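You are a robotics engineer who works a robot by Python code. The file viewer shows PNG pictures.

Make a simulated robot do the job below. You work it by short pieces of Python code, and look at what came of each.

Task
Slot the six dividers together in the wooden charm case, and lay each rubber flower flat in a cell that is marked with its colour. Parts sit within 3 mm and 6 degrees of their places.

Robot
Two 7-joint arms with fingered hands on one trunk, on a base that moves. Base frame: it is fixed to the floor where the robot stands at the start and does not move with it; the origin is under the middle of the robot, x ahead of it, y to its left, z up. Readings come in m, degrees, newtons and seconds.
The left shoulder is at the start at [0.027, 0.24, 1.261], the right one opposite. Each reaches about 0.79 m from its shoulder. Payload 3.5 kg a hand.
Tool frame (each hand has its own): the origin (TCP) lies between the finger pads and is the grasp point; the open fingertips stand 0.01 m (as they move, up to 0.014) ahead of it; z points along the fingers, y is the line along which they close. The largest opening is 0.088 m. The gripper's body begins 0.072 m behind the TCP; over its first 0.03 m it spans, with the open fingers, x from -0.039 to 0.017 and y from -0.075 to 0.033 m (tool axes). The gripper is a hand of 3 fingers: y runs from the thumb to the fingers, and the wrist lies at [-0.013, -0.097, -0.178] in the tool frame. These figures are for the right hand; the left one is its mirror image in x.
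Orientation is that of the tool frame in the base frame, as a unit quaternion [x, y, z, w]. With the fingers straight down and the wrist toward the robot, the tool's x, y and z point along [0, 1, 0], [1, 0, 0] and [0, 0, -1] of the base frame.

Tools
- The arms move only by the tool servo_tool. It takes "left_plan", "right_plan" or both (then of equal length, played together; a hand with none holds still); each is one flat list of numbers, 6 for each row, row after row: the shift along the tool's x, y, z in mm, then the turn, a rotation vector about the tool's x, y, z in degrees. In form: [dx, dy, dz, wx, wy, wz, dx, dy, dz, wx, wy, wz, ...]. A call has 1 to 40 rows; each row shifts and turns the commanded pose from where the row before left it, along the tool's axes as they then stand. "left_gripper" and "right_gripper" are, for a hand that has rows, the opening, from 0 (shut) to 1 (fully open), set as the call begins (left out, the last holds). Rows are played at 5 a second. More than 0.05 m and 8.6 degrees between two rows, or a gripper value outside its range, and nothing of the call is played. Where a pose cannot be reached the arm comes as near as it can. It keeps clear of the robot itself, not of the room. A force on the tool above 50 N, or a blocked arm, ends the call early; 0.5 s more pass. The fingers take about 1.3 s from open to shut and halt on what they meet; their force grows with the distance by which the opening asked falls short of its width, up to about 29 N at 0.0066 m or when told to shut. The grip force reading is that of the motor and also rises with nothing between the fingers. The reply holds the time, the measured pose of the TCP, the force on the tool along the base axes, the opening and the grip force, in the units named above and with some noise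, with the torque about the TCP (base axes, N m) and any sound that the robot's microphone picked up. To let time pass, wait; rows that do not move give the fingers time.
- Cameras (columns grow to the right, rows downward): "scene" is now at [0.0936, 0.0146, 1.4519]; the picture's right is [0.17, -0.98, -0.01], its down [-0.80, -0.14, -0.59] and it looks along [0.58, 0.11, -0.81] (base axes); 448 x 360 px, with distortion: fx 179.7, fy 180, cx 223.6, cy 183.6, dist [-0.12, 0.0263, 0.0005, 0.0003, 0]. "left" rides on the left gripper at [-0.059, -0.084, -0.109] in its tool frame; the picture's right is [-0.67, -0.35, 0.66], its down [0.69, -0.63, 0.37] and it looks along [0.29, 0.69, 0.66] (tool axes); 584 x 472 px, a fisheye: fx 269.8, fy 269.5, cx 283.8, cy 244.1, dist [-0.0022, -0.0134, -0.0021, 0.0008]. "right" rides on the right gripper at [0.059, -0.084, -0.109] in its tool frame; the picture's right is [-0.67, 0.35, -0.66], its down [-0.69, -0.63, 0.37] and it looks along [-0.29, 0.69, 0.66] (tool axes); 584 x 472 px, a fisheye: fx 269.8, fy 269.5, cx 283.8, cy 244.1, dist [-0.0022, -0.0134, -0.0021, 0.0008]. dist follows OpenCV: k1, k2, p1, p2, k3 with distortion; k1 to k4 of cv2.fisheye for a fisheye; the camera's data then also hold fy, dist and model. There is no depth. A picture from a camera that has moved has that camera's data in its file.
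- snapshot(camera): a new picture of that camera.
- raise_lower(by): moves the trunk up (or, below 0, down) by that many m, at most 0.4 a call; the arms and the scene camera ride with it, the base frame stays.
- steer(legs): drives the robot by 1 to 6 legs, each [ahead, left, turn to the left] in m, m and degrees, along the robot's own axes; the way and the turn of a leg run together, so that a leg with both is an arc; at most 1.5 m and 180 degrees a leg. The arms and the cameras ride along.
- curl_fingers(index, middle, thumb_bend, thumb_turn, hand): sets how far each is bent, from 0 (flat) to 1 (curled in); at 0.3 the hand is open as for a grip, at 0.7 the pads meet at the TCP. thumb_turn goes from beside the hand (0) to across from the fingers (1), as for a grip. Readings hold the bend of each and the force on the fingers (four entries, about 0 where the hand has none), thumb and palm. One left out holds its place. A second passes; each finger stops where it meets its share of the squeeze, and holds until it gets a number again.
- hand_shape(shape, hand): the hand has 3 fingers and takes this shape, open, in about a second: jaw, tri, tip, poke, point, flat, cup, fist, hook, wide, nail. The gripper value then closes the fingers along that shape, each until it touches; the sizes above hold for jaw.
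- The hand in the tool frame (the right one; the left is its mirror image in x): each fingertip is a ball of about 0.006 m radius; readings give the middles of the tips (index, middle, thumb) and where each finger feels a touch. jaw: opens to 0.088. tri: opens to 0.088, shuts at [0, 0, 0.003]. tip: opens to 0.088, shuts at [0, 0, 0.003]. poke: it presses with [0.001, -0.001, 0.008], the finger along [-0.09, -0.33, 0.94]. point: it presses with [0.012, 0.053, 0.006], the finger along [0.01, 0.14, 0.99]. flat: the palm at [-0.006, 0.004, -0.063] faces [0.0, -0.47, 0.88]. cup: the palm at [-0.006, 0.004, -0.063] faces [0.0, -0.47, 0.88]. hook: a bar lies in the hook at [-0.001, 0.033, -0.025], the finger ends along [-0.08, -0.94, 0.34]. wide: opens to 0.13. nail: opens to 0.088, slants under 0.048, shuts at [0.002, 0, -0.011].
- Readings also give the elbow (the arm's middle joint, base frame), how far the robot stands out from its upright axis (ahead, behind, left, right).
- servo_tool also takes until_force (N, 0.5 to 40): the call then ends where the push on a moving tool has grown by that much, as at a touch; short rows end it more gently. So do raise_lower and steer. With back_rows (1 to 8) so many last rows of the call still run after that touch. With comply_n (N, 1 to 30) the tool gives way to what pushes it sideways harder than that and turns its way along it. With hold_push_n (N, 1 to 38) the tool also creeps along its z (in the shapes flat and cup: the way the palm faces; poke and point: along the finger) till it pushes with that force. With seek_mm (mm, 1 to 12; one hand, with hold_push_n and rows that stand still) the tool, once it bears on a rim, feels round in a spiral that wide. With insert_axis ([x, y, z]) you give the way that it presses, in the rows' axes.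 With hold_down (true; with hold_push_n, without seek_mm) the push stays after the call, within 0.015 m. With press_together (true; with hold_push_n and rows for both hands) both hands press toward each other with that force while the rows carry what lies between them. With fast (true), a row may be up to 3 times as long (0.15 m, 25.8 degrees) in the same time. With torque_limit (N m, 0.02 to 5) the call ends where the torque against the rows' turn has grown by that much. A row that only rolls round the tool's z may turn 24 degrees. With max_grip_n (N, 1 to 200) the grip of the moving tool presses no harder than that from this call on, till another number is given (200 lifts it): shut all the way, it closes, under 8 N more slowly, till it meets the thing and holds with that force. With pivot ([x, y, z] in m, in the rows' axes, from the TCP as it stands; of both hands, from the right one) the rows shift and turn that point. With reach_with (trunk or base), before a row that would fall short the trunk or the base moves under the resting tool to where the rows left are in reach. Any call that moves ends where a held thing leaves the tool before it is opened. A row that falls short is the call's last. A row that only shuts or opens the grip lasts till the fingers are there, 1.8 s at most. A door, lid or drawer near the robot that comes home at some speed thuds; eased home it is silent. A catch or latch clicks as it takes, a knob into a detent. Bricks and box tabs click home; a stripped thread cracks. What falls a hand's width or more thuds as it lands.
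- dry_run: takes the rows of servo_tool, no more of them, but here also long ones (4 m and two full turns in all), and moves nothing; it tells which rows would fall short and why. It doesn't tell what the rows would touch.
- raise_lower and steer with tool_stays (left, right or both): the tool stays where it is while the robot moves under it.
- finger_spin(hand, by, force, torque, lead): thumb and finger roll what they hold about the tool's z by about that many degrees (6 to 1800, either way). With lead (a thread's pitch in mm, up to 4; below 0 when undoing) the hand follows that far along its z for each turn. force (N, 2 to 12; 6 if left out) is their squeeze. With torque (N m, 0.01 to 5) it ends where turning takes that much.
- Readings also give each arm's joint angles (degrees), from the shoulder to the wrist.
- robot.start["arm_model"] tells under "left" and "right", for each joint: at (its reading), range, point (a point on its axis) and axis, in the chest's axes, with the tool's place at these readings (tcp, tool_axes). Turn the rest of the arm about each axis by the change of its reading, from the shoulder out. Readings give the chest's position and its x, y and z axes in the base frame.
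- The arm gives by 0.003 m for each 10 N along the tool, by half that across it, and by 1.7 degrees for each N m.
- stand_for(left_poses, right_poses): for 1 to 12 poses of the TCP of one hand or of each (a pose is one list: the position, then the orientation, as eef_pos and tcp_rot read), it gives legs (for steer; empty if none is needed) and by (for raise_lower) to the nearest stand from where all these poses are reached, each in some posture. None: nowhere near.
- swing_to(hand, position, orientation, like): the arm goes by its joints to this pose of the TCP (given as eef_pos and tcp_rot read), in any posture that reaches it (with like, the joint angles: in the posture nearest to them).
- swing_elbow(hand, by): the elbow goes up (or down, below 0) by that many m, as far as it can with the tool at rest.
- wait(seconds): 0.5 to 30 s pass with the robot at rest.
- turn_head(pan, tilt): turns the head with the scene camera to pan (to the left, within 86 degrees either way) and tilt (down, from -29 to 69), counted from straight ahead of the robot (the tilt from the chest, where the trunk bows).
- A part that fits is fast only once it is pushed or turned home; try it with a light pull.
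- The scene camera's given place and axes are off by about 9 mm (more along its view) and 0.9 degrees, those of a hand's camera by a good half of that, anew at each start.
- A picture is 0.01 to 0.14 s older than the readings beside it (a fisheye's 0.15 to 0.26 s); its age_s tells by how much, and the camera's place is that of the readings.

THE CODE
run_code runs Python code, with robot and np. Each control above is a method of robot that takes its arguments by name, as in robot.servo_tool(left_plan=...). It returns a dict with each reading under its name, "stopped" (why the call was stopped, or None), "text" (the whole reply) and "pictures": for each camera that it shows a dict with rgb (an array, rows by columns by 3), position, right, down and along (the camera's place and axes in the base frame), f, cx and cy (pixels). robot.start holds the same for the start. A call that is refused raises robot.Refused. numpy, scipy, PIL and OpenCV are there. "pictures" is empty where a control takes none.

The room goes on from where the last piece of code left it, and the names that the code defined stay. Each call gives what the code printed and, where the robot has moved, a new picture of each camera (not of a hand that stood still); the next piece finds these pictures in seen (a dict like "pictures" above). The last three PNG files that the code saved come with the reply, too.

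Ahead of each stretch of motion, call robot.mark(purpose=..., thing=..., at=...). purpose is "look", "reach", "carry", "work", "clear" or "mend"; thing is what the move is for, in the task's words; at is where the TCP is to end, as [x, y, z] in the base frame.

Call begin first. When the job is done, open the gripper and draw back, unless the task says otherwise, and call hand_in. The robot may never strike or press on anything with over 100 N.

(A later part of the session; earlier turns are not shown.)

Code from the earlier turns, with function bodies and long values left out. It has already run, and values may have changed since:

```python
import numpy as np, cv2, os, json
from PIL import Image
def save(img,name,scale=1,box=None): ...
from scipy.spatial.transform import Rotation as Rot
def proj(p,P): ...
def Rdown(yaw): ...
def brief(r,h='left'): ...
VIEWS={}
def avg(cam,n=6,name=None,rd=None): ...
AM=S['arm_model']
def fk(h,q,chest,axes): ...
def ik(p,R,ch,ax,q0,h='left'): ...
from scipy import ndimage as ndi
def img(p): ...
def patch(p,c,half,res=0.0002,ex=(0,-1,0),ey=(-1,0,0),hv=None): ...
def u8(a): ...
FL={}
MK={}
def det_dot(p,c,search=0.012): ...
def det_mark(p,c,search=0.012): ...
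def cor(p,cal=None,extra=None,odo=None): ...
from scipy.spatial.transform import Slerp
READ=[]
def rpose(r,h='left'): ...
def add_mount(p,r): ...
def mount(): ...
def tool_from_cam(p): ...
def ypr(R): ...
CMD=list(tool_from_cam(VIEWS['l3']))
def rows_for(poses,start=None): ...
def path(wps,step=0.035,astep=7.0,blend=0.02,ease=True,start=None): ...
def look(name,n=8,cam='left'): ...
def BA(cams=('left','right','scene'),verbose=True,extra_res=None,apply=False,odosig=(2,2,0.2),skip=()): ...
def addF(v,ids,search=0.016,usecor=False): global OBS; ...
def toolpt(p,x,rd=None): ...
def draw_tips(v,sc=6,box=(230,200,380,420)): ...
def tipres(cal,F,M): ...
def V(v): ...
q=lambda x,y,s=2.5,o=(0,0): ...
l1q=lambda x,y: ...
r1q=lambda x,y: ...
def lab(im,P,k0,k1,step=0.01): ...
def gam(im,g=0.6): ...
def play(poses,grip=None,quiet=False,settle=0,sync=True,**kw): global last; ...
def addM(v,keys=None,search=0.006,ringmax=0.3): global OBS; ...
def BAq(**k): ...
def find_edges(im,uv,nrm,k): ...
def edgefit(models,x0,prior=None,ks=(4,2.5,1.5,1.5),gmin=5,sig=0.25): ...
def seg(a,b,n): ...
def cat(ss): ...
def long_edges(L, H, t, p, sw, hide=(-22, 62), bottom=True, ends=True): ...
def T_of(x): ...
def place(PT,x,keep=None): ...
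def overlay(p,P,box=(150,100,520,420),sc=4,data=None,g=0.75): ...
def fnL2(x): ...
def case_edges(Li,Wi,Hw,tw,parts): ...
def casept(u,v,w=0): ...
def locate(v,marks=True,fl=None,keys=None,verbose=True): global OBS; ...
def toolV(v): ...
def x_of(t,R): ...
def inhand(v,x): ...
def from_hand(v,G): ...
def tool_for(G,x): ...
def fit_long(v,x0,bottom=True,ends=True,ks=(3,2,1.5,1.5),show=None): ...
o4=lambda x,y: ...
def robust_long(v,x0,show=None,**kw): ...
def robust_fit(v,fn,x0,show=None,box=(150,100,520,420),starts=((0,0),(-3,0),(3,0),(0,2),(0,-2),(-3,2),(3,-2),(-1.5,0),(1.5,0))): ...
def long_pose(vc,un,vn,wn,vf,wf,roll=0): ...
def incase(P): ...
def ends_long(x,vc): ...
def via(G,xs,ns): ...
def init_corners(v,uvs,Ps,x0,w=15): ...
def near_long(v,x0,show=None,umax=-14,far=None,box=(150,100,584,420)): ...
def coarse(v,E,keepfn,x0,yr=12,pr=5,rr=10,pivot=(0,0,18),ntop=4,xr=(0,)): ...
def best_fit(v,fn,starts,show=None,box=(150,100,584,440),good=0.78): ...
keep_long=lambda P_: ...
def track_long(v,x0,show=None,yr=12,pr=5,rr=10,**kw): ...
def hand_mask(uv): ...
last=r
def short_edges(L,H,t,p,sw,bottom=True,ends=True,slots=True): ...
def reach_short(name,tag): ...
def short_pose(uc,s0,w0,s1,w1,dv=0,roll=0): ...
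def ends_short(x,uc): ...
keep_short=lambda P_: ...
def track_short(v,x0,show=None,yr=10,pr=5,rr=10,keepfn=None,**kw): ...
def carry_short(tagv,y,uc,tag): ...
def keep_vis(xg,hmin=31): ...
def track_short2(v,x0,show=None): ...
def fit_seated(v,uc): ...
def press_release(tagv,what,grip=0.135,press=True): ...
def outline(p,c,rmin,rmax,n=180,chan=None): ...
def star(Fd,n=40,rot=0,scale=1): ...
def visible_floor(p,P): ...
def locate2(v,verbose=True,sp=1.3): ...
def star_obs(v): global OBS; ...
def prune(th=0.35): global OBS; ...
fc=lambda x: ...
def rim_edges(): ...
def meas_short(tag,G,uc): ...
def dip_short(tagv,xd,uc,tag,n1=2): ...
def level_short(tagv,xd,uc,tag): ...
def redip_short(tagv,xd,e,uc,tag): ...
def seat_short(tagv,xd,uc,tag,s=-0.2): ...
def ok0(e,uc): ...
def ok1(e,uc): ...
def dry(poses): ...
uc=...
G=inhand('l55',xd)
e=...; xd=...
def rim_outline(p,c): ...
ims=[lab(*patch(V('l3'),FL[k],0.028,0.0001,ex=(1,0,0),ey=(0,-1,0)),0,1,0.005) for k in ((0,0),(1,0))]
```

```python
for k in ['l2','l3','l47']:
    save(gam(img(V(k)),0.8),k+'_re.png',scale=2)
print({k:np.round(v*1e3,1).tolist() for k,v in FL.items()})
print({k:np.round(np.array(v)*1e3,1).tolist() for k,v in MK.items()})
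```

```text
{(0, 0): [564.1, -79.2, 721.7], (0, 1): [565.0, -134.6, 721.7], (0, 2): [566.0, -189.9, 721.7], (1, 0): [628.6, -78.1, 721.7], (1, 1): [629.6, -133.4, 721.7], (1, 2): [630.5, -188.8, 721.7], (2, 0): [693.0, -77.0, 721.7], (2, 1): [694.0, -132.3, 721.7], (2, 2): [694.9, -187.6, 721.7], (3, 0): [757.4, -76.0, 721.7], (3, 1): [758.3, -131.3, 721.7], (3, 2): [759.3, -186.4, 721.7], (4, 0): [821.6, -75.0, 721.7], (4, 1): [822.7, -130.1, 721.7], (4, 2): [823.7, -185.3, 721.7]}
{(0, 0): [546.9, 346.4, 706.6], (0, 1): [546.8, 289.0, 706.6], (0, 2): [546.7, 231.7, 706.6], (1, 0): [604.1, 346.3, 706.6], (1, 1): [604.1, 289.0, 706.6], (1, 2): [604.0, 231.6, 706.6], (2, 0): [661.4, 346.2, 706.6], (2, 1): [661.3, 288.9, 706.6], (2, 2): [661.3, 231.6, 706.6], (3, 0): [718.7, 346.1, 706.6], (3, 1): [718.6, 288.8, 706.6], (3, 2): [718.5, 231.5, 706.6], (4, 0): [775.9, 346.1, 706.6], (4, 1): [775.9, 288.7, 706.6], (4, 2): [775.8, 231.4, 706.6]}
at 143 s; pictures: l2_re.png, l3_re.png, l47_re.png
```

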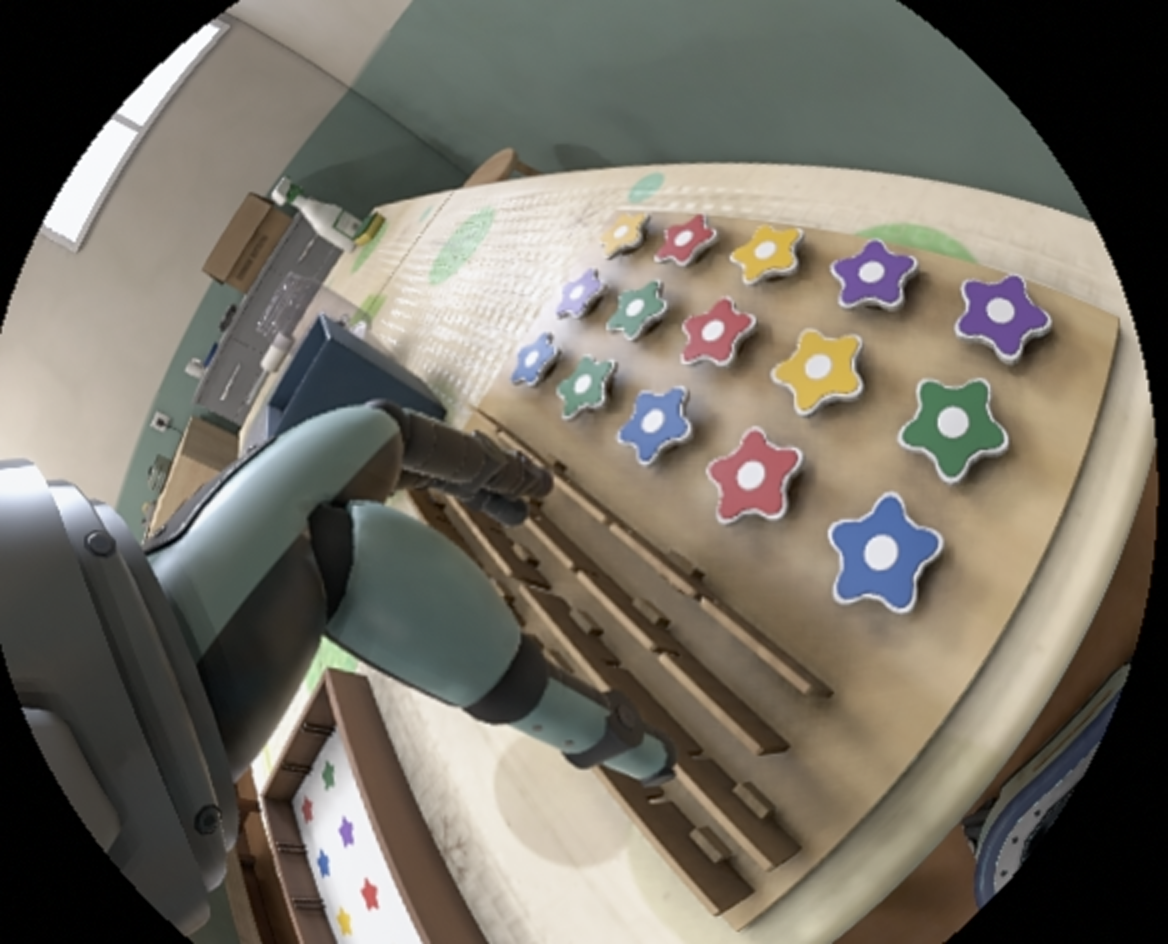

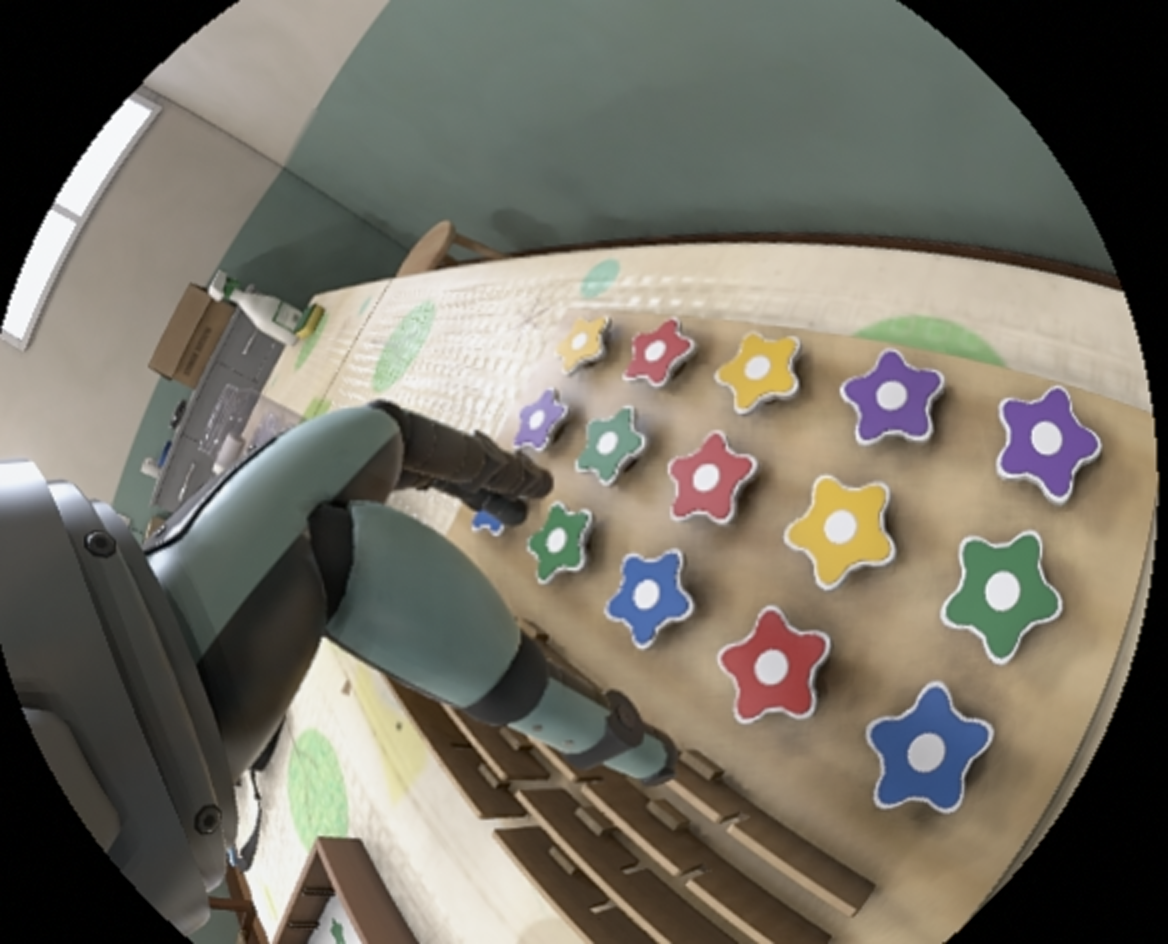

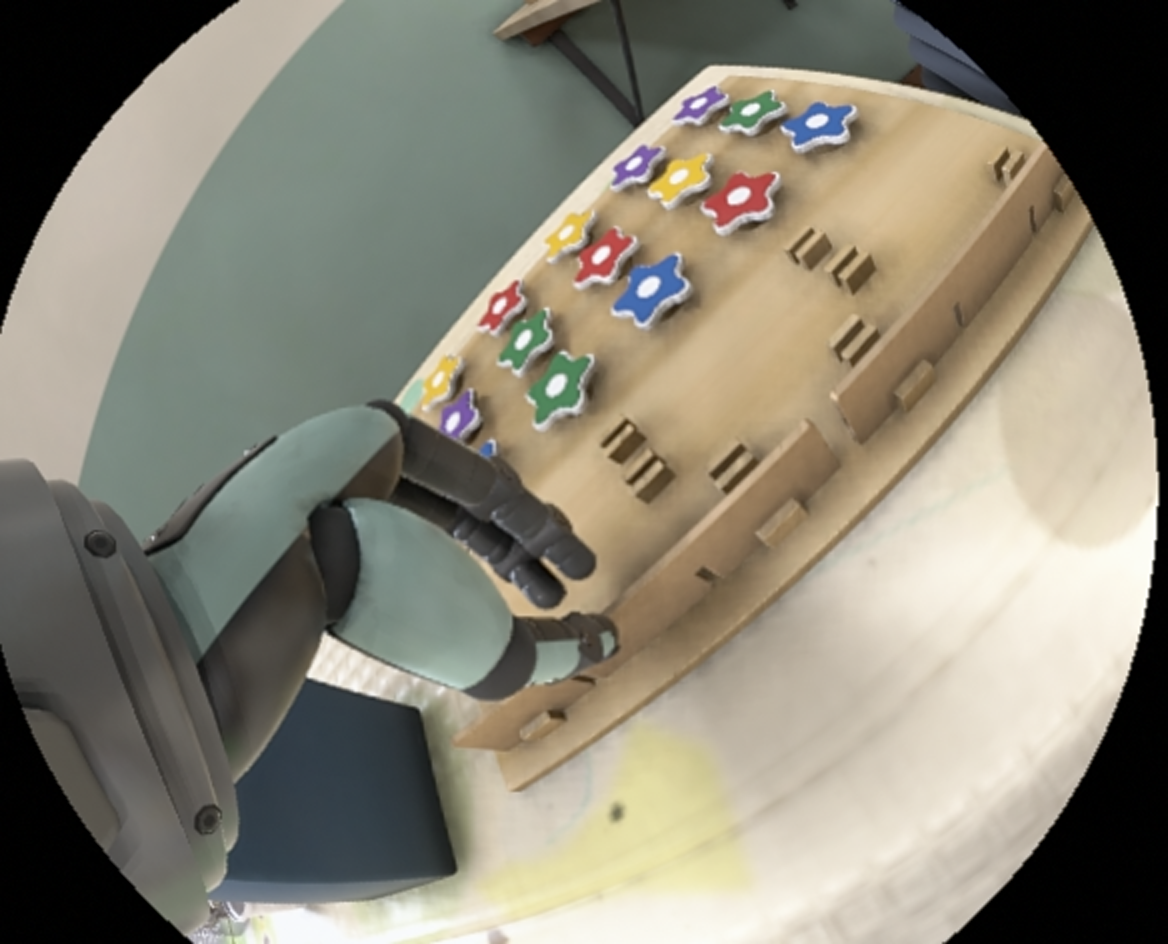

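```python
def toolcam():
    p=cor(VIEWS['l3']); P,R=tool_from_cam(VIEWS['l3']); return R.T@(p['position']-P),R.T@np.array([p['right'],p['down'],p['along']]).T
def side(tag,x0,res=0.00012):
    p=cor(VIEWS[tag]); P,R=tool_from_cam(VIEWS[tag])
    im,_=patch(p,P+R@np.array([x0,0,-0.03]),0.075,res,ex=R[:,1],ey=R[:,2],hv=0.048)
    im=gam(im,0.55).copy(); n=(im.shape[1]-1)//2; m=(im.shape[0]-1)//2
    for y in range(-70,71,10): cv2.line(im,(int(n+y*1e-3/res),0),(int(n+y*1e-3/res),im.shape[0]),(255,255,0) if y else (255,0,0),1); cv2.putText(im,str(y),(int(n+y*1e-3/res)+2,12),0,0.45,(255,0,0),1)
    for z in range(-70,11,10): cv2.line(im,(0,int(m+(z+30)*1e-3/res)),(im.shape[1],int(m+(z+30)*1e-3/res)),(255,255,0) if z else (255,0,0),1); cv2.putText(im,str(z),(2,int(m+(z+30)*1e-3/res)-2),0,0.45,(255,0,0),1)
    return im
Image.fromarray(side('l3',-0.003)).save('a.png'); Image.fromarray(side('l47',-0.003)).save('b.png')
ws=[(round(r['left_width'],4),r['time']) for r in READ]; print(ws)
print(last['text'])
```

```text
[(0.013, 12.5), (0.0081, 13.8), (0.0081, 15.1), (0.0, 16.1), (0.0, 20.0), (0.0, 21.5), (0.0, 22.0), (0.0, 23.5), (0.0, 24.8), (0.0, 26.1), (0.0, 32.8), (0.0, 34.9), (0.0, 36.7), (0.0117, 39.2), (0.0117, 41.6), (0.0117, 42.9), (0.0, 44.0), (0.0, 49.7), (0.0005, 51.1), (0.0014, 54.5), (0.0014, 57.6), (0.0014, 59.9), (0.0015, 62.0), (0.0011, 63.8), (0.0114, 65.8), (0.0113, 68.5), (0.0113, 69.8), (0.0001, 70.9), (0.0, 74.8), (0.0, 77.0), (0.0, 79.1), (0.0, 81.0), (0.0, 82.3), (0.0, 84.2), (0.0, 85.3), (0.0111, 87.3), (0.0111, 90.8), (0.0111, 92.1), (0.0, 93.2), (0.0, 97.0), (0.0, 98.8), (0.0, 101.3), (0.0, 103.4), (0.0, 105.7), (0.0115, 107.9), (0.0115, 111.6), (0.0115, 113.0), (0.0003, 114.1), (0.0, 118.0), (0.0, 119.8), (0.0, 121.9), (0.0, 124.2), (0.0124, 126.3), (0.0124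, 129.9), (0.0124, 131.2), (0.0004, 132.5), (0.0003, 136.3), (0.0001, 138.2), (0.0001, 140.3), (0.0001, 142.6)]
time: 142.6
left_eef_pos: [0.5771, 0.2839, 0.7296]
left_tcp_rot: [0.71, 0.703, 0.044, 0.024]
left_ft_force: [-0.3, -0.9, 0.9]
left_torque: [0.01, 0.02, -0.04]
left_width: 0.0001
left_grip_force: 15.5
left_shape: jaw
left_bend: [0.7, 0.7, 0.7, 1.0]
left_finger forces: [9.1, 6.1, 0.0, 0.1, 15.3, 0.0]
left_fingertips: [[-0.0057, 0.005, 0.0034], [0.0098, 0.0041, 0.0016], [0.0002, -0.0048, 0.0023]]
left_touch: [[-0.005, 0.0014, 0.0025], [0.0105, 0.002, 0.0027], [0.0, -0.0011, 0.002]]
left_joint angles: [-41.8, 21.1, 23.8, 134.0, 40.4, -55.5, 30.2]
left_elbow: [0.179, 0.3358, 0.9262]
right_eef_pos: [0.5008, -0.393, 0.8677]
right_tcp_rot: [0.837, 0.547, -0.002, 0.0]
right_ft_force: [-0.5, -0.5, 0.2]
right_torque: [-0.01, 0.0, 0.0]
right_width: 0.0878
right_grip_force: 0.0
right_shape: jaw
right_bend: [0.3, 0.3, 0.3, 0.97]
right_finger forces: [0.0, 0.0, 0.0, 0.0, 0.1, 0.1]
right_fingertips: [[0.005, 0.0488, 0.0013], [-0.0094, 0.0499, 0.0029], [0.0001, -0.0496, 0.0006]]
right_joint angles: [23.3, 15.2, -6.9, 139.8, 68.4, -149.3, 82.3]
right_elbow: [0.2273, -0.3929, 0.8254]
left joints allow a turn about the tool's z of: [40.0, -40.0]
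trunk travel left (down, up): [-0.189, 0.265]
robot x, y, heading: [0.1929, -0.0486, -23.5]
stands out: [0.483, 0.26, 0.485, 0.366]
chest position: [0.2197, -0.0554, 1.1099]
chest axes: [[0.9007, -0.3924, -0.1863], [0.3993, 0.9168, -0.0003], [0.1709, -0.0741, 0.9825]]
head pan, tilt: [10.0, 51.7]
stops so far: 1
stopped in row 8 (left hand): the force on the tool changed by as much as was asked; the commanded pose now lies on the row's line, as far along as the tool got
at 143 s; pictures: a.png, b.png
```

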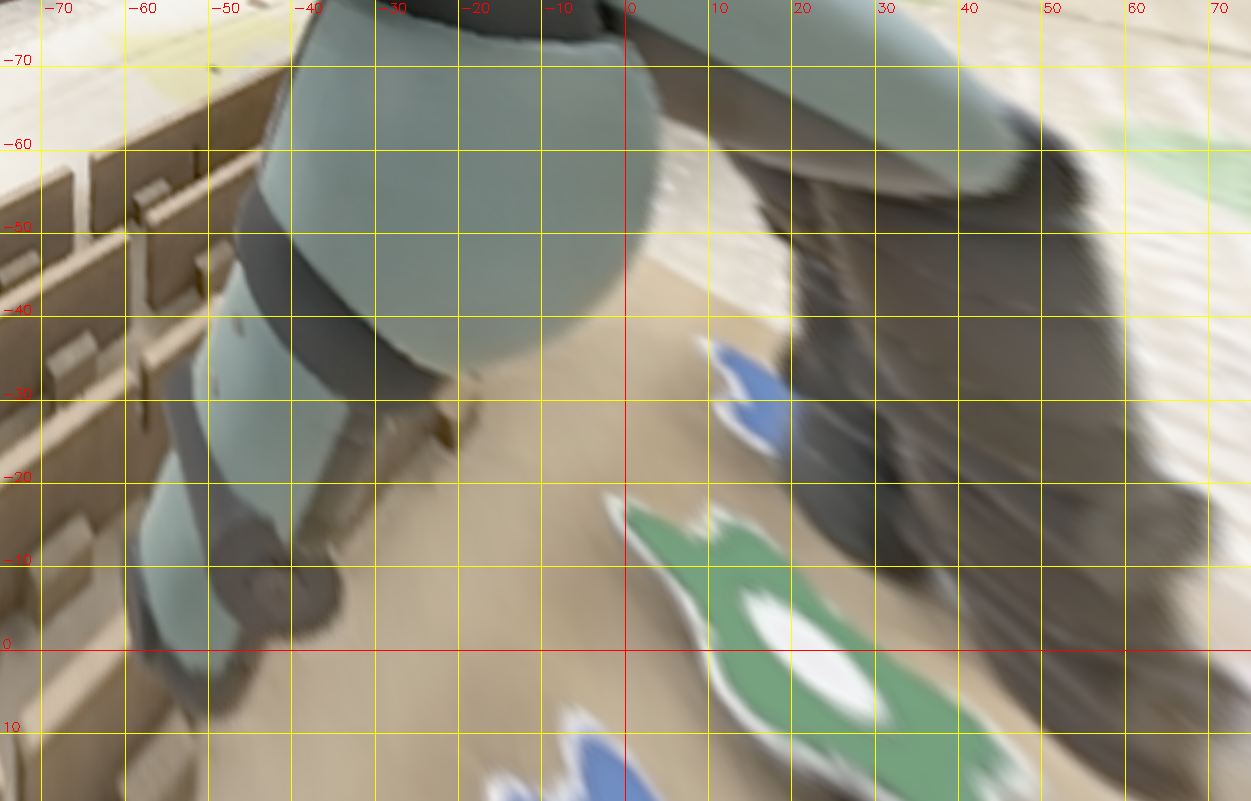

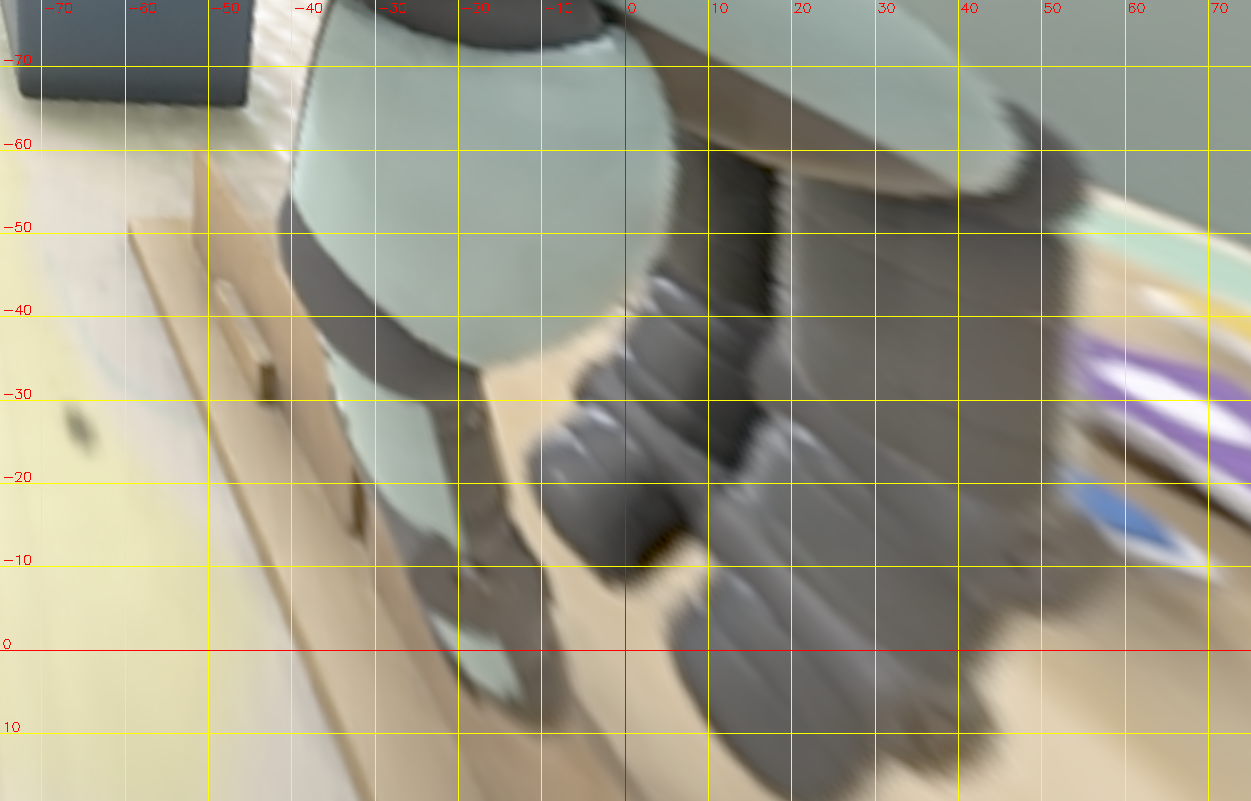

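```python
FCOL={(i,j):c for i,row in enumerate([['blue','green','purple'],['red','yellow','purple'],['blue','red','yellow'],['green','green','red'],['blue','purple','yellow']]) for j,c in enumerate(row)}
MCOL={(i,j):c for i,row in enumerate([['purple','blue','red'],['green','yellow','purple'],['yellow','red','green'],['blue','purple','yellow'],['red','green','blue']]) for j,c in enumerate(row)}
FIN={0:17.3+0j,5:3.43/2+0j,10:0.45/2+0j,15:-0.1+0j}
FOUT={0:18.95+0j,5:1.8+0j,10:0.165+0j,15:-0.09+0j}
def head0(p,c):
    th=np.arange(180)*2*np.pi/180
    pr=[]
    for r in (0.0155,0.0165,0.0175,0.0185):
        P=np.asarray(c)+r*np.stack([np.cos(th),np.sin(th),0*th],1)
        uv=proj(p,P).astype(np.float32); pr.append(cv2.remap(img(p),uv[None,:,0],uv[None,:,1],cv2.INTER_LINEAR)[0])
    P=np.asarray(c)+0.0105*np.stack([np.cos(th),np.sin(th),0*th],1)
    uv=proj(p,P).astype(np.float32); ref=np.median(cv2.remap(img(p),uv[None,:,0],uv[None,:,1],cv2.INTER_LINEAR)[0],0)
    d=np.exp(-np.linalg.norm(np.array(pr)-ref,axis=2)**2/(2*30**2)).mean(0)
    m=(d*np.exp(5j*th)).mean(); return np.degrees(np.angle(m))/5,abs(m)
TH={}
for k in FL:
    o=[]
    for v in ['l2','l3','l31','l47']:
        p=V(v); uv=proj(p,FL[k])
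        if hand_mask(uv)[0] or np.hypot(uv[0,0]-283.8,uv[0,1]-244.1)>275: continue
        o.append((v,)+tuple(np.round(head0(p,FL[k]),2)))
    m=sum(a[2]**2*np.exp(5j*np.radians(a[1])) for a in o); TH[k]=np.degrees(np.angle(m))/5
    print(k,FCOL[k],round(TH[k],1),o)
th,ri,ro=rim_outline(V('l3'),FL[(0,0)])
im,_=patch(V('l3'),FL[(0,0)],0.032,0.00008); Image.fromarray(gam(im,0.8)).save('a.png')
p=avg('right',8,'r58',last); save(gam(img(p),0.8),'b.png',scale=2)
p=avg('scene',8,'s58',last); save(gam(img(p),0.8),'c.png',scale=2)
```

```text
(0, 0) blue 5.9 [('l2', np.float64(5.89), np.float64(0.28)), ('l3', np.float64(5.95), np.float64(0.26)), ('l31', np.float64(5.91), np.float64(0.25)), ('l47', np.float64(5.99), np.float64(0.24))]
(0, 1) green -29.5 [('l2', np.float64(-28.9), np.float64(0.25)), ('l3', np.float64(-28.96), np.float64(0.26)), ('l31', np.float64(-30.31), np.float64(0.24)), ('l47', np.float64(-30.15), np.float64(0.23))]
(0, 2) purple -22.6 [('l2', np.float64(-22.76), np.float64(0.27)), ('l3', np.float64(-22.75), np.float64(0.28)), ('l31', np.float64(-22.35), np.float64(0.2)), ('l47', np.float64(-22.03), np.float64(0.19))]
(1, 0) red 17.1 [('l2', np.float64(16.7), np.float64(0.25)), ('l3', np.float64(17.02), np.float64(0.24)), ('l31', np.float64(17.44), np.float64(0.26)), ('l47', np.float64(17.38), np.float64(0.26))]
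(1, 1) yellow 29.1 [('l2', np.float64(29.0), np.float64(0.26)), ('l3', np.float64(28.93), np.float64(0.27)), ('l31', np.float64(29.29), np.float64(0.24)), ('l47', np.float64(29.33), np.float64(0.23))]
(1, 2) purple 3.2 [('l2', np.float64(3.13), np.float64(0.26)), ('l3', np.float64(3.18), np.float64(0.27)), ('l31', np.float64(3.13), np.float64(0.22)), ('l47', np.float64(3.28), np.float64(0.2))]
(2, 0) blue -25.9 [('l2', np.float64(-25.74), np.float64(0.24)), ('l3', np.float64(-25.83), np.float64(0.27)), ('l31', np.float64(-25.87), np.float64(0.26)), ('l47', np.float64(-26.32), np.float64(0.25))]
(2, 1) red 0.1 [('l2', np.float64(-0.21), np.float64(0.21)), ('l3', np.float64(0.07), np.float64(0.24)), ('l31', np.float64(0.07), np.float64(0.25)), ('l47', np.float64(0.48), np.float64(0.25))]
(2, 2) yellow 20.4 [('l2', np.float64(20.43), np.float64(0.24)), ('l3', np.float64(20.5), np.float64(0.25)), ('l31', np.float64(20.22), np.float64(0.2)), ('l47', np.float64(20.29), np.float64(0.19))]
(3, 0) green 25.8 [('l2', np.float64(23.2), np.float64(0.15)), ('l31', np.float64(26.33), np.float64(0.26)), ('l47', np.float64(26.27), np.float64(0.25))]
(3, 1) green -18.4 [('l2', np.float64(-17.38), np.float64(0.15)), ('l3', np.float64(-19.39), np.float64(0.18)), ('l31', np.float64(-17.92), np.float64(0.24)), ('l47', np.float64(-18.75), np.float64(0.23))]
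(3, 2) red -17.5 [('l2', np.float64(-18.66), np.float64(0.18)), ('l3', np.float64(-17.51), np.float64(0.21)), ('l31', np.float64(-17.58), np.float64(0.21)), ('l47', np.float64(-16.35), np.float64(0.18))]
(4, 0) blue -4.9 [('l2', np.float64(-4.86), np.float64(0.11))]
(4, 1) purple -6.9 [('l2', np.float64(-6.53), np.float64(0.16)), ('l3', np.float64(-7.16), np.float64(0.17))]
(4, 2) yellow 23.1 [('l2', np.float64(22.97), np.float64(0.12)), ('l3', np.float64(25.09), np.float64(0.16)), ('l31', np.float64(22.6), np.float64(0.2)), ('l47', np.float64(22.34), np.float64(0.18))]
at 143 s; pictures: a.png, b.png, c.png
```

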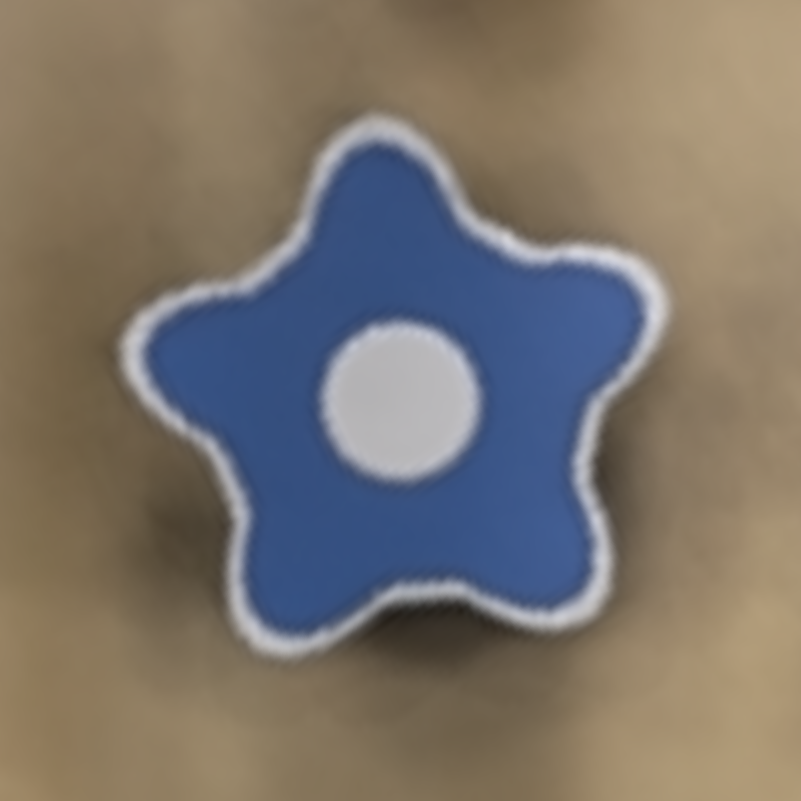

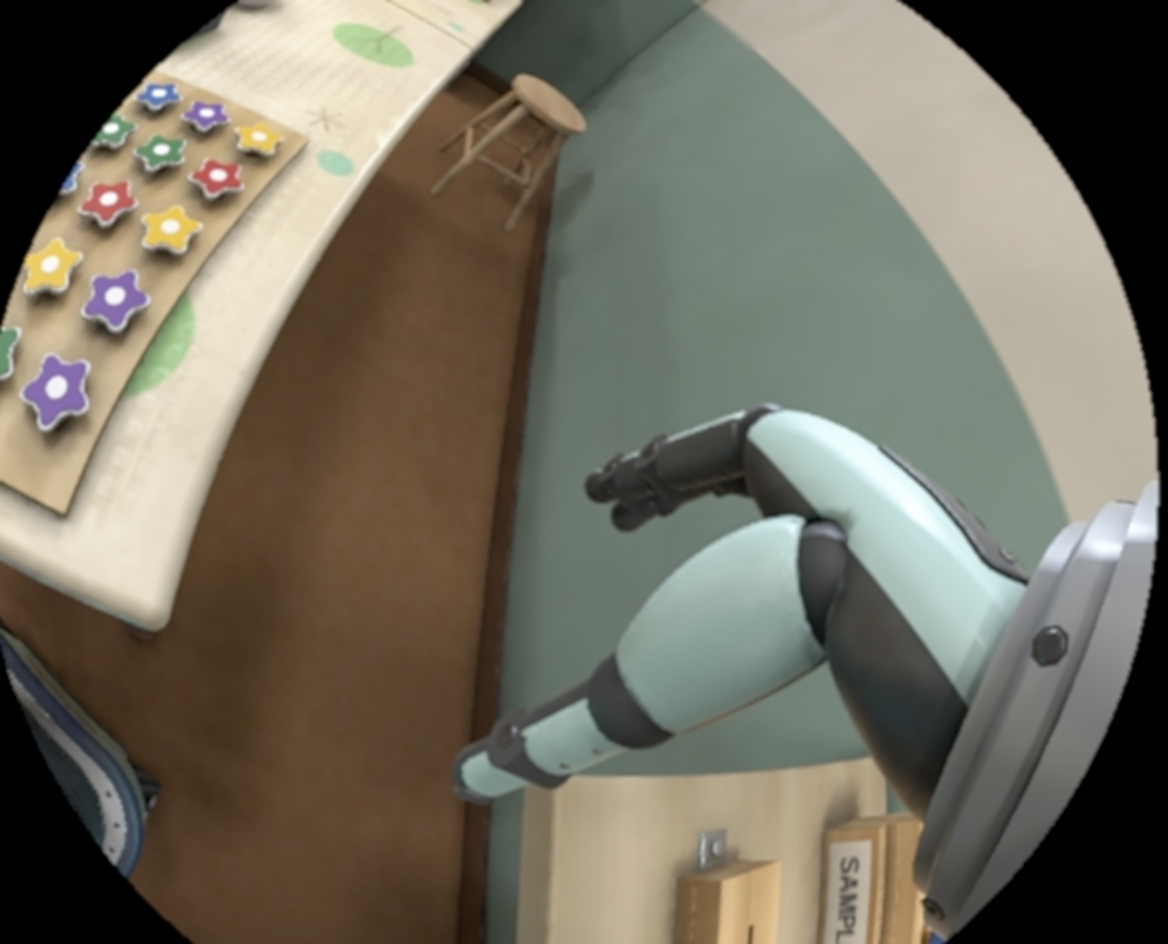

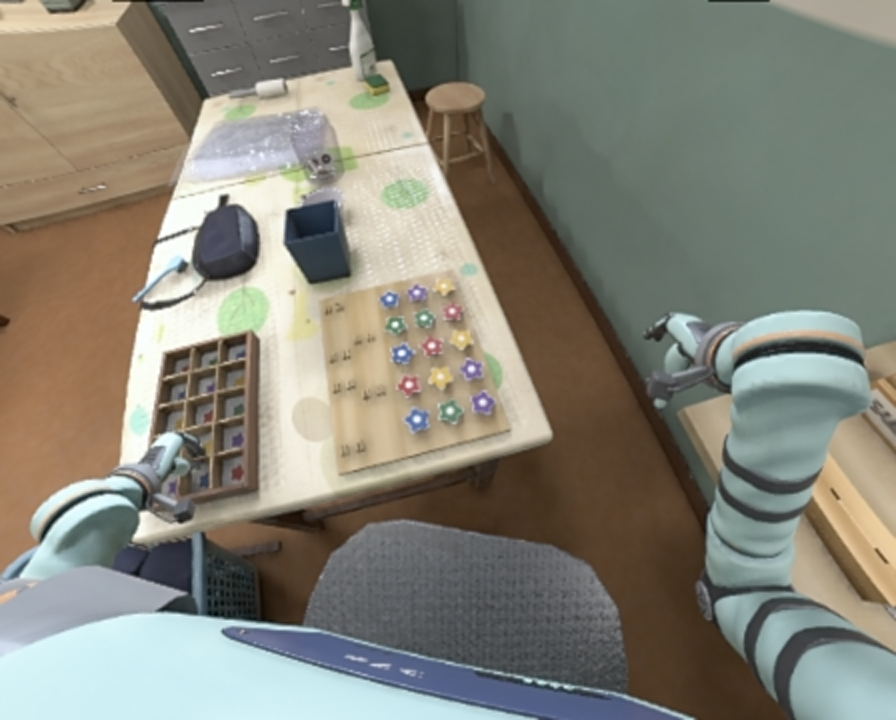

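```python
p0,R0=toolV('l58'); CMD[:]=[p0,R0]
up=p0+[0,-0.004,0.040]
robot.mark(purpose="clear",thing="short divider",at=[float(round(a,4)) for a in up])
r=play([(p0+[0,0,0.0005],R0),(p0+[0,0,0.002],R0),(p0+[0,0,0.009],R0),(p0+[0,0,0.024],R0),(up,R0)],grip=0.135,sync=False)
robot.mark(purpose="reach",thing="green rubber flower",at=[0.560,-0.139,0.7225])
last=robot.hand_shape(shape='tip',hand='left'); print(last['text'][:900])
look('l59'); locate2('l59'); save(gam(img(V('l59')),0.7),'a.png',scale=2)
```

```text
t 144.8 act [575.8 279.9 768.9] [-0.65 -5.41  1.69] err [ 0.3 -1.9  0.4] rd-act [-1.1 -0.4 -0.3] F [-0.2, 0.2, 0.1] w 0.0106 g 0.0 stop None
time: 145.7
left_eef_pos: [0.5748, 0.2795, 0.7683]
left_tcp_rot: [0.71, 0.703, 0.044, 0.024]
left_ft_force: [0.3, -0.1, 0.2]
left_torque: [-0.02, -0.02, 0.0]
left_width: 0.0779
left_grip_force: 0.1
left_shape: tip
left_bend: [0.32, 0.91, 0.34, 0.98]
left_finger forces: [0.0, 0.0, 0.0, 0.0, 0.0, 0.0]
left_fingertips: [[0.0001, 0.0488, 0.0018], [0.0066, -0.0042, -0.036], [0.0004, -0.0495, 0.0008]]
left_joint angles: [-43.6, 23.8, 27.7, 140.7, 45.1, -62.2, 35.8]
left_elbow: [0.1822, 0.3458, 0.943]
right_eef_pos: [0.5009, -0.3929, 0.8678]
right_tcp_rot: [0.837, 0.547, -0.002, 0.0]
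right_ft_force: [0.0, -0.5, 0.3]
right_torque: [-0.01, 0.0, 0.01]
right_width: 0.0878
right_grip_force: 0.0
right_shape: jaw
right_bend: [0.3, 0.3, 0.3, 0.97]
right_finger forces: [0.0, 0.0, 0.0, 0.0, 0.1, 0.1]
right_fingertips: [[0.005, 0.0488, 0.0013], [-0.0094, 0.0499, 0.0029], [0.0001, -0.0496, 0.0006]]
right_j
l59 markpts 163 extra [-1.19  1.44 -0.34  0.09 -0.16  0.21] med 0.19
at 146 s; pictures: scene, left, a.png
```

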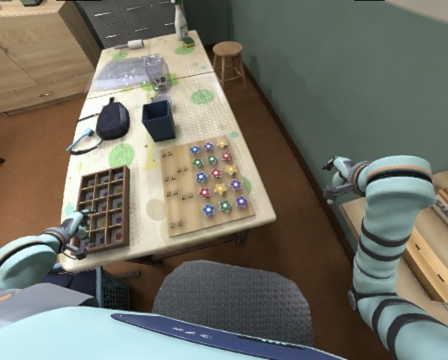

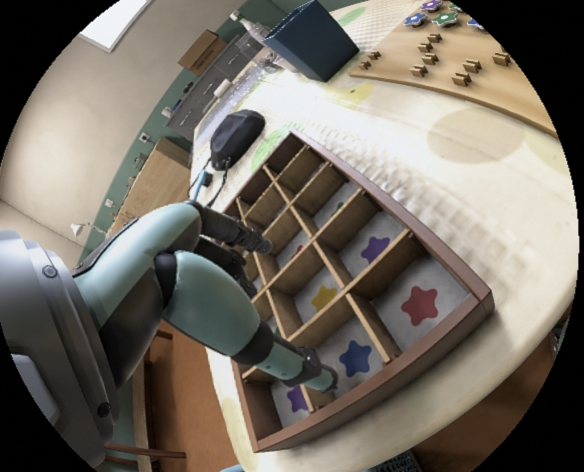

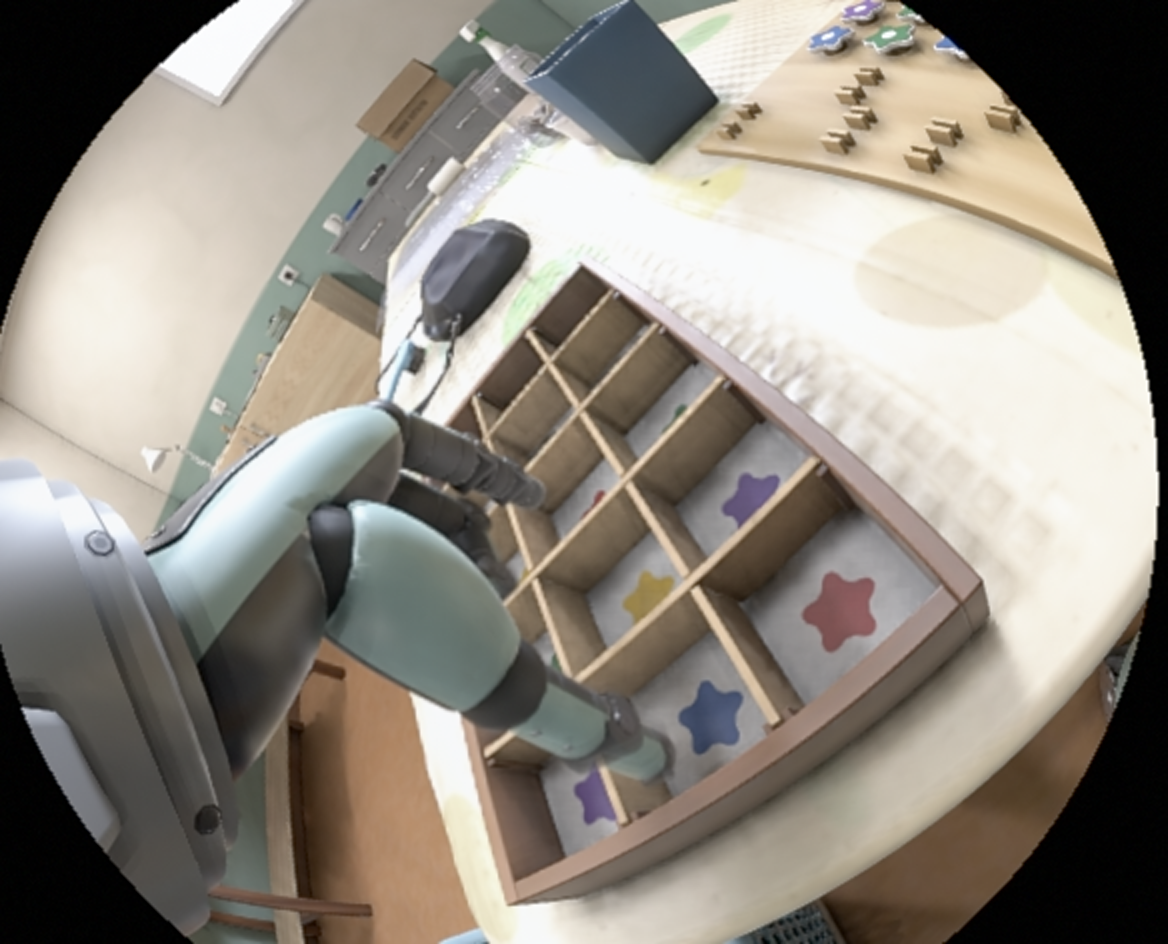

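```python
def dirv(a): return np.array([np.cos(np.radians(a)),np.sin(np.radians(a)),0])
OFF=0.00668
def pickyaw(k):
    y=(TH[k]-18.1+80)%72-80; return y
def pickpose(k,z,c=None,th=None):
    y=pickyaw(k) if th is None else th
    c=FL[k] if c is None else c
    p=np.array(c)+OFF*dirv(y-90); p[2]=z; return p,Rdown(y)
TH[(0,1)]=-29.0; TH[(3,0)]=26.3; TH[(4,2)]=22.6
ON=set(FL)
def tips(r): return (np.array(r['left_fingertips'])*1e3).round(1).tolist()
k=(0,1); hv=pickpose(k,0.748)
robot.mark(purpose="reach",thing="green rubber flower",at=[float(round(a,4)) for a in pickpose(k,0.726)[0]])
ps=path([hv]); dry(ps+[pickpose(k,0.725)])
r=play(ps,grip=0.455,settle=2); print(tips(r),r['left_bend'])
look('f1'); locate('f1',marks=False,fl=list(ON)); print(toolV('f1')[0]*1e3,ypr(toolV('f1')[1]))
save(gam(img(V('f1')),0.7),'a.png',scale=2)
p=avg('right',12,'rf1',last); save(gam(img(p),0.8),'b.png',scale=5,box=(0,80,160,260))
```

```text
Traceback (most recent call last):
  File "code88", line 15, in <module>
    ps=path([hv]); dry(ps+[pickpose(k,0.725)])
                   ~~~^^^^^^^^^^^^^^^^^^^^^^^^
  File "code78", line 4, in dry
    if not t.startswith('every row is in reach'): raise RuntimeError(t)
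                                                  ^^^^^^^^^^^^^^^^^^^^^
RuntimeError: left hand would fall short: row 2, 3, 4, 5, 6, 7, 8 (row 2: joint 4 at its end (1 is at the shoulder); short by 0.007 m and 1.0 degrees; another posture of the arm reaches the last pose; with reach_with the robot looks for a place from which the rows are in reach)
left fingertips at the last pose, as now bent (base frame): [[0.592, -0.177, 0.725], [0.562, -0.134, 0.767], [0.525, -0.104, 0.726]]
at 146 s; pictures: scene
```

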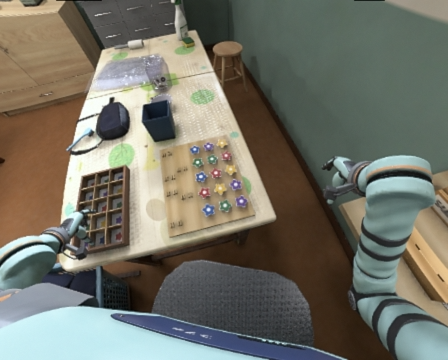

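```python
m=AM['left']; CH=np.array(last['chest position']); AX=np.array(last['chest axes'])
SH=CH+AX.T@np.array(m['point'][1]); WT=np.array(m['tool_axes'])@(np.array(m['point'][5])-np.array(m['tcp'])); print(SH,WT)
q=np.array(last['left_joint angles'])
for q4 in (130,136,140,142,144):
    q[3]=q4; P,R,_=fk('left',q,CH,AX); print(q4,np.linalg.norm(P+R@WT-SH))
def wd(p,R): return np.linalg.norm(np.asarray(p)+R@WT-SH)
print('now',wd(*CMD))
print('cells',{k:round(wd(MK[k]*[1,1,0]+[0,0,0.76]+OFF*dirv(-126),Rdown(-36)),3) for k in MK})
print('flowers',{k:(round(pickyaw(k)),round(wd(*pickpose(k,0.748)),3)) for k in FL})
print([round(wd(*p),3) for p in path([pickpose((0,1),0.748)])])
```

```text
[0.35461259 0.14790333 1.10345255] [ 0.01265556 -0.09692724 -0.1778058 ]
130 0.29176479951353773
136 0.2641577373131394
140 0.24536302421148193
142 0.2358584361436433
144 0.22628692066641007
now 0.24417628018785123
cells {(0, 0): np.float64(0.33), (0, 1): np.float64(0.287), (0, 2): np.float64(0.25), (1, 0): np.float64(0.354), (1, 1): np.float64(0.315), (1, 2): np.float64(0.281), (2, 0): np.float64(0.386), (2, 1): np.float64(0.35), (2, 2): np.float64(0.32), (3, 0): np.float64(0.423), (3, 1): np.float64(0.39), (3, 2): np.float64(0.363), (4, 0): np.float64(0.464), (4, 1): np.float64(0.434), (4, 2): np.float64(0.41)}
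flowers {(0, 0): (-12, np.float64(0.292)), (0, 1): (-47, np.float64(0.311)), (0, 2): (-41, np.float64(0.353)), (1, 0): (-73, np.float64(0.335)), (1, 1): (-61, np.float64(0.351)), (1, 2): (-15, np.float64(0.399)), (2, 0): (-44, np.float64(0.36)), (2, 1): (-18, np.float64(0.392)), (2, 2): (-70, np.float64(0.433)), (3, 0): (-64, np.float64(0.428)), (3, 1): (-36, np.float64(0.432)), (3, 2): (-36, np.float64(0.463)), (4, 0): (-23, np.float64(0.456)), (4, 1): (-25, np.float64(0.481)), (4, 2): (-68, np.float64(0.53))}
[np.float64(0.236), np.float64(0.224), np.float64(0.215), np.float64(0.209), np.float64(0.207), np.float64(0.208), np.float64(0.212), np.float64(0.22), np.float64(0.231), np.float64(0.246), np.float64(0.262), np.float64(0.281), np.float64(0.302), np.float64(0.311)]
at 146 s; pictures: none, as the robot has not moved
```

```python
def transfer(end,rise=0.0,zc=None,drop=0.0,vmax=0.042,acc=0.014,v0=0.008,v1=0.006,start=None,dmin=0.243):
    """rise straight, arc over at height zc, come down straight by drop; bowed in +x as the elbow needs"""
    p0,R0=CMD if start is None else start; p1,R1=end; p0=np.array(p0,float); p1=np.array(p1,float)
    a=p0+[0,0,rise]; b=p1+[0,0,drop]; zc=max(a[2],b[2]) if zc is None else zc
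    sl=Slerp([0,1],Rot.from_matrix([R0,R1])); t=np.linspace(0,1,200)
    d=np.linalg.norm((b-a)[:2]); u=t*t*(3-2*t)
    ka=np.clip(1-u*d/0.05,0,1)**2; kb=np.clip(1-(1-u)*d/0.05,0,1)**2
    for bow in np.arange(0,0.12,0.004):
        P=a+(b-a)*u[:,None]; P[:,2]=zc+(a[2]-zc)*ka+(b[2]-zc)*kb; P[:,0]+=bow*np.sin(np.pi*u)
        Rs=sl(u).as_matrix()
        D=np.linalg.norm(P+Rs@WT-SH,axis=1)
        if D[20:-20].min()>=min(dmin,D[0]-0.001,D[-1]-0.001): break
    P=np.vstack([np.linspace(p0,a,10)[:-1],P,np.linspace(b,p1,10)[1:]]); U=np.concatenate([np.zeros(9),u,np.ones(9)])
    S=np.concatenate([[0],np.cumsum(np.linalg.norm(np.diff(P,axis=0),axis=1)+1e-9)]); L=S[-1]
    for n in range(1,40):
        i=np.arange(n); v=np.minimum(np.minimum(v0+acc*i*(0.6 if rise>0.012 else 1),v1+acc*i[::-1]),vmax)
        if v.sum()>=L: break
    s=np.cumsum(v)/v.sum()*L
    return [(np.array([np.interp(x,S,P[:,k]) for k in range(3)]),sl(float(np.clip(np.interp(x,S,U),0,1))).as_matrix()) for x in s]
k=(0,1); hv=pickpose(k,0.748)
ps=transfer(hv,zc=0.765); dry(ps+[pickpose(k,0.725)])
print(np.array([p[0]*1e3 for p in ps]).round(0).tolist())
r=play(ps,grip=0.455,settle=2); print(tips(r),r['left_bend'])
look('f1'); locate('f1',marks=False,fl=list(ON)); print(toolV('f1')[0]*1e3,ypr(toolV('f1')[1]))
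save(gam(img(V('f1')),0.7),'a.png',scale=2)
p=avg('right',12,'rf1',last); save(gam(img(p),0.8),'b.png',scale=5,box=(0,80,160,260))
```

```text
[[580.0, 276.0, 768.0], [591.0, 258.0, 766.0], [608.0, 230.0, 765.0], [628.0, 196.0, 765.0], [644.0, 160.0, 765.0], [655.0, 123.0, 765.0], [660.0, 84.0, 765.0], [657.0, 45.0, 765.0], [647.0, 7.0, 765.0], [632.0, -29.0, 765.0], [612.0, -63.0, 765.0], [591.0, -96.0, 765.0], [573.0, -121.0, 758.0], [563.0, -135.0, 751.0], [560.0, -139.0, 748.0]]
t 152.5 act [ 559.  -140.8  750.3] [-47.28  -0.08  -0.1 ] err [-1.1 -1.7  2.3] rd-act [-1.  -0.2  1.4] F [-0.1, 0.4, -0.3] w 0.0402 g 0.0 stop None
[[0.6, 25.9, 3.2], [7.4, -2.9, -39.3], [-0.7, -27.6, 1.8]] [0.52, 0.93, 0.52, 1.0]
f1 n 6 extra [-3.59 -0.91  0.56  0.04 -0.12  0.09] rms 0.05
[ 555.68304369 -141.50715577  751.00476234] [-47.18627959  -0.13233516   0.01215495]
at 153 s; pictures: scene, left, a.png, b.png
```

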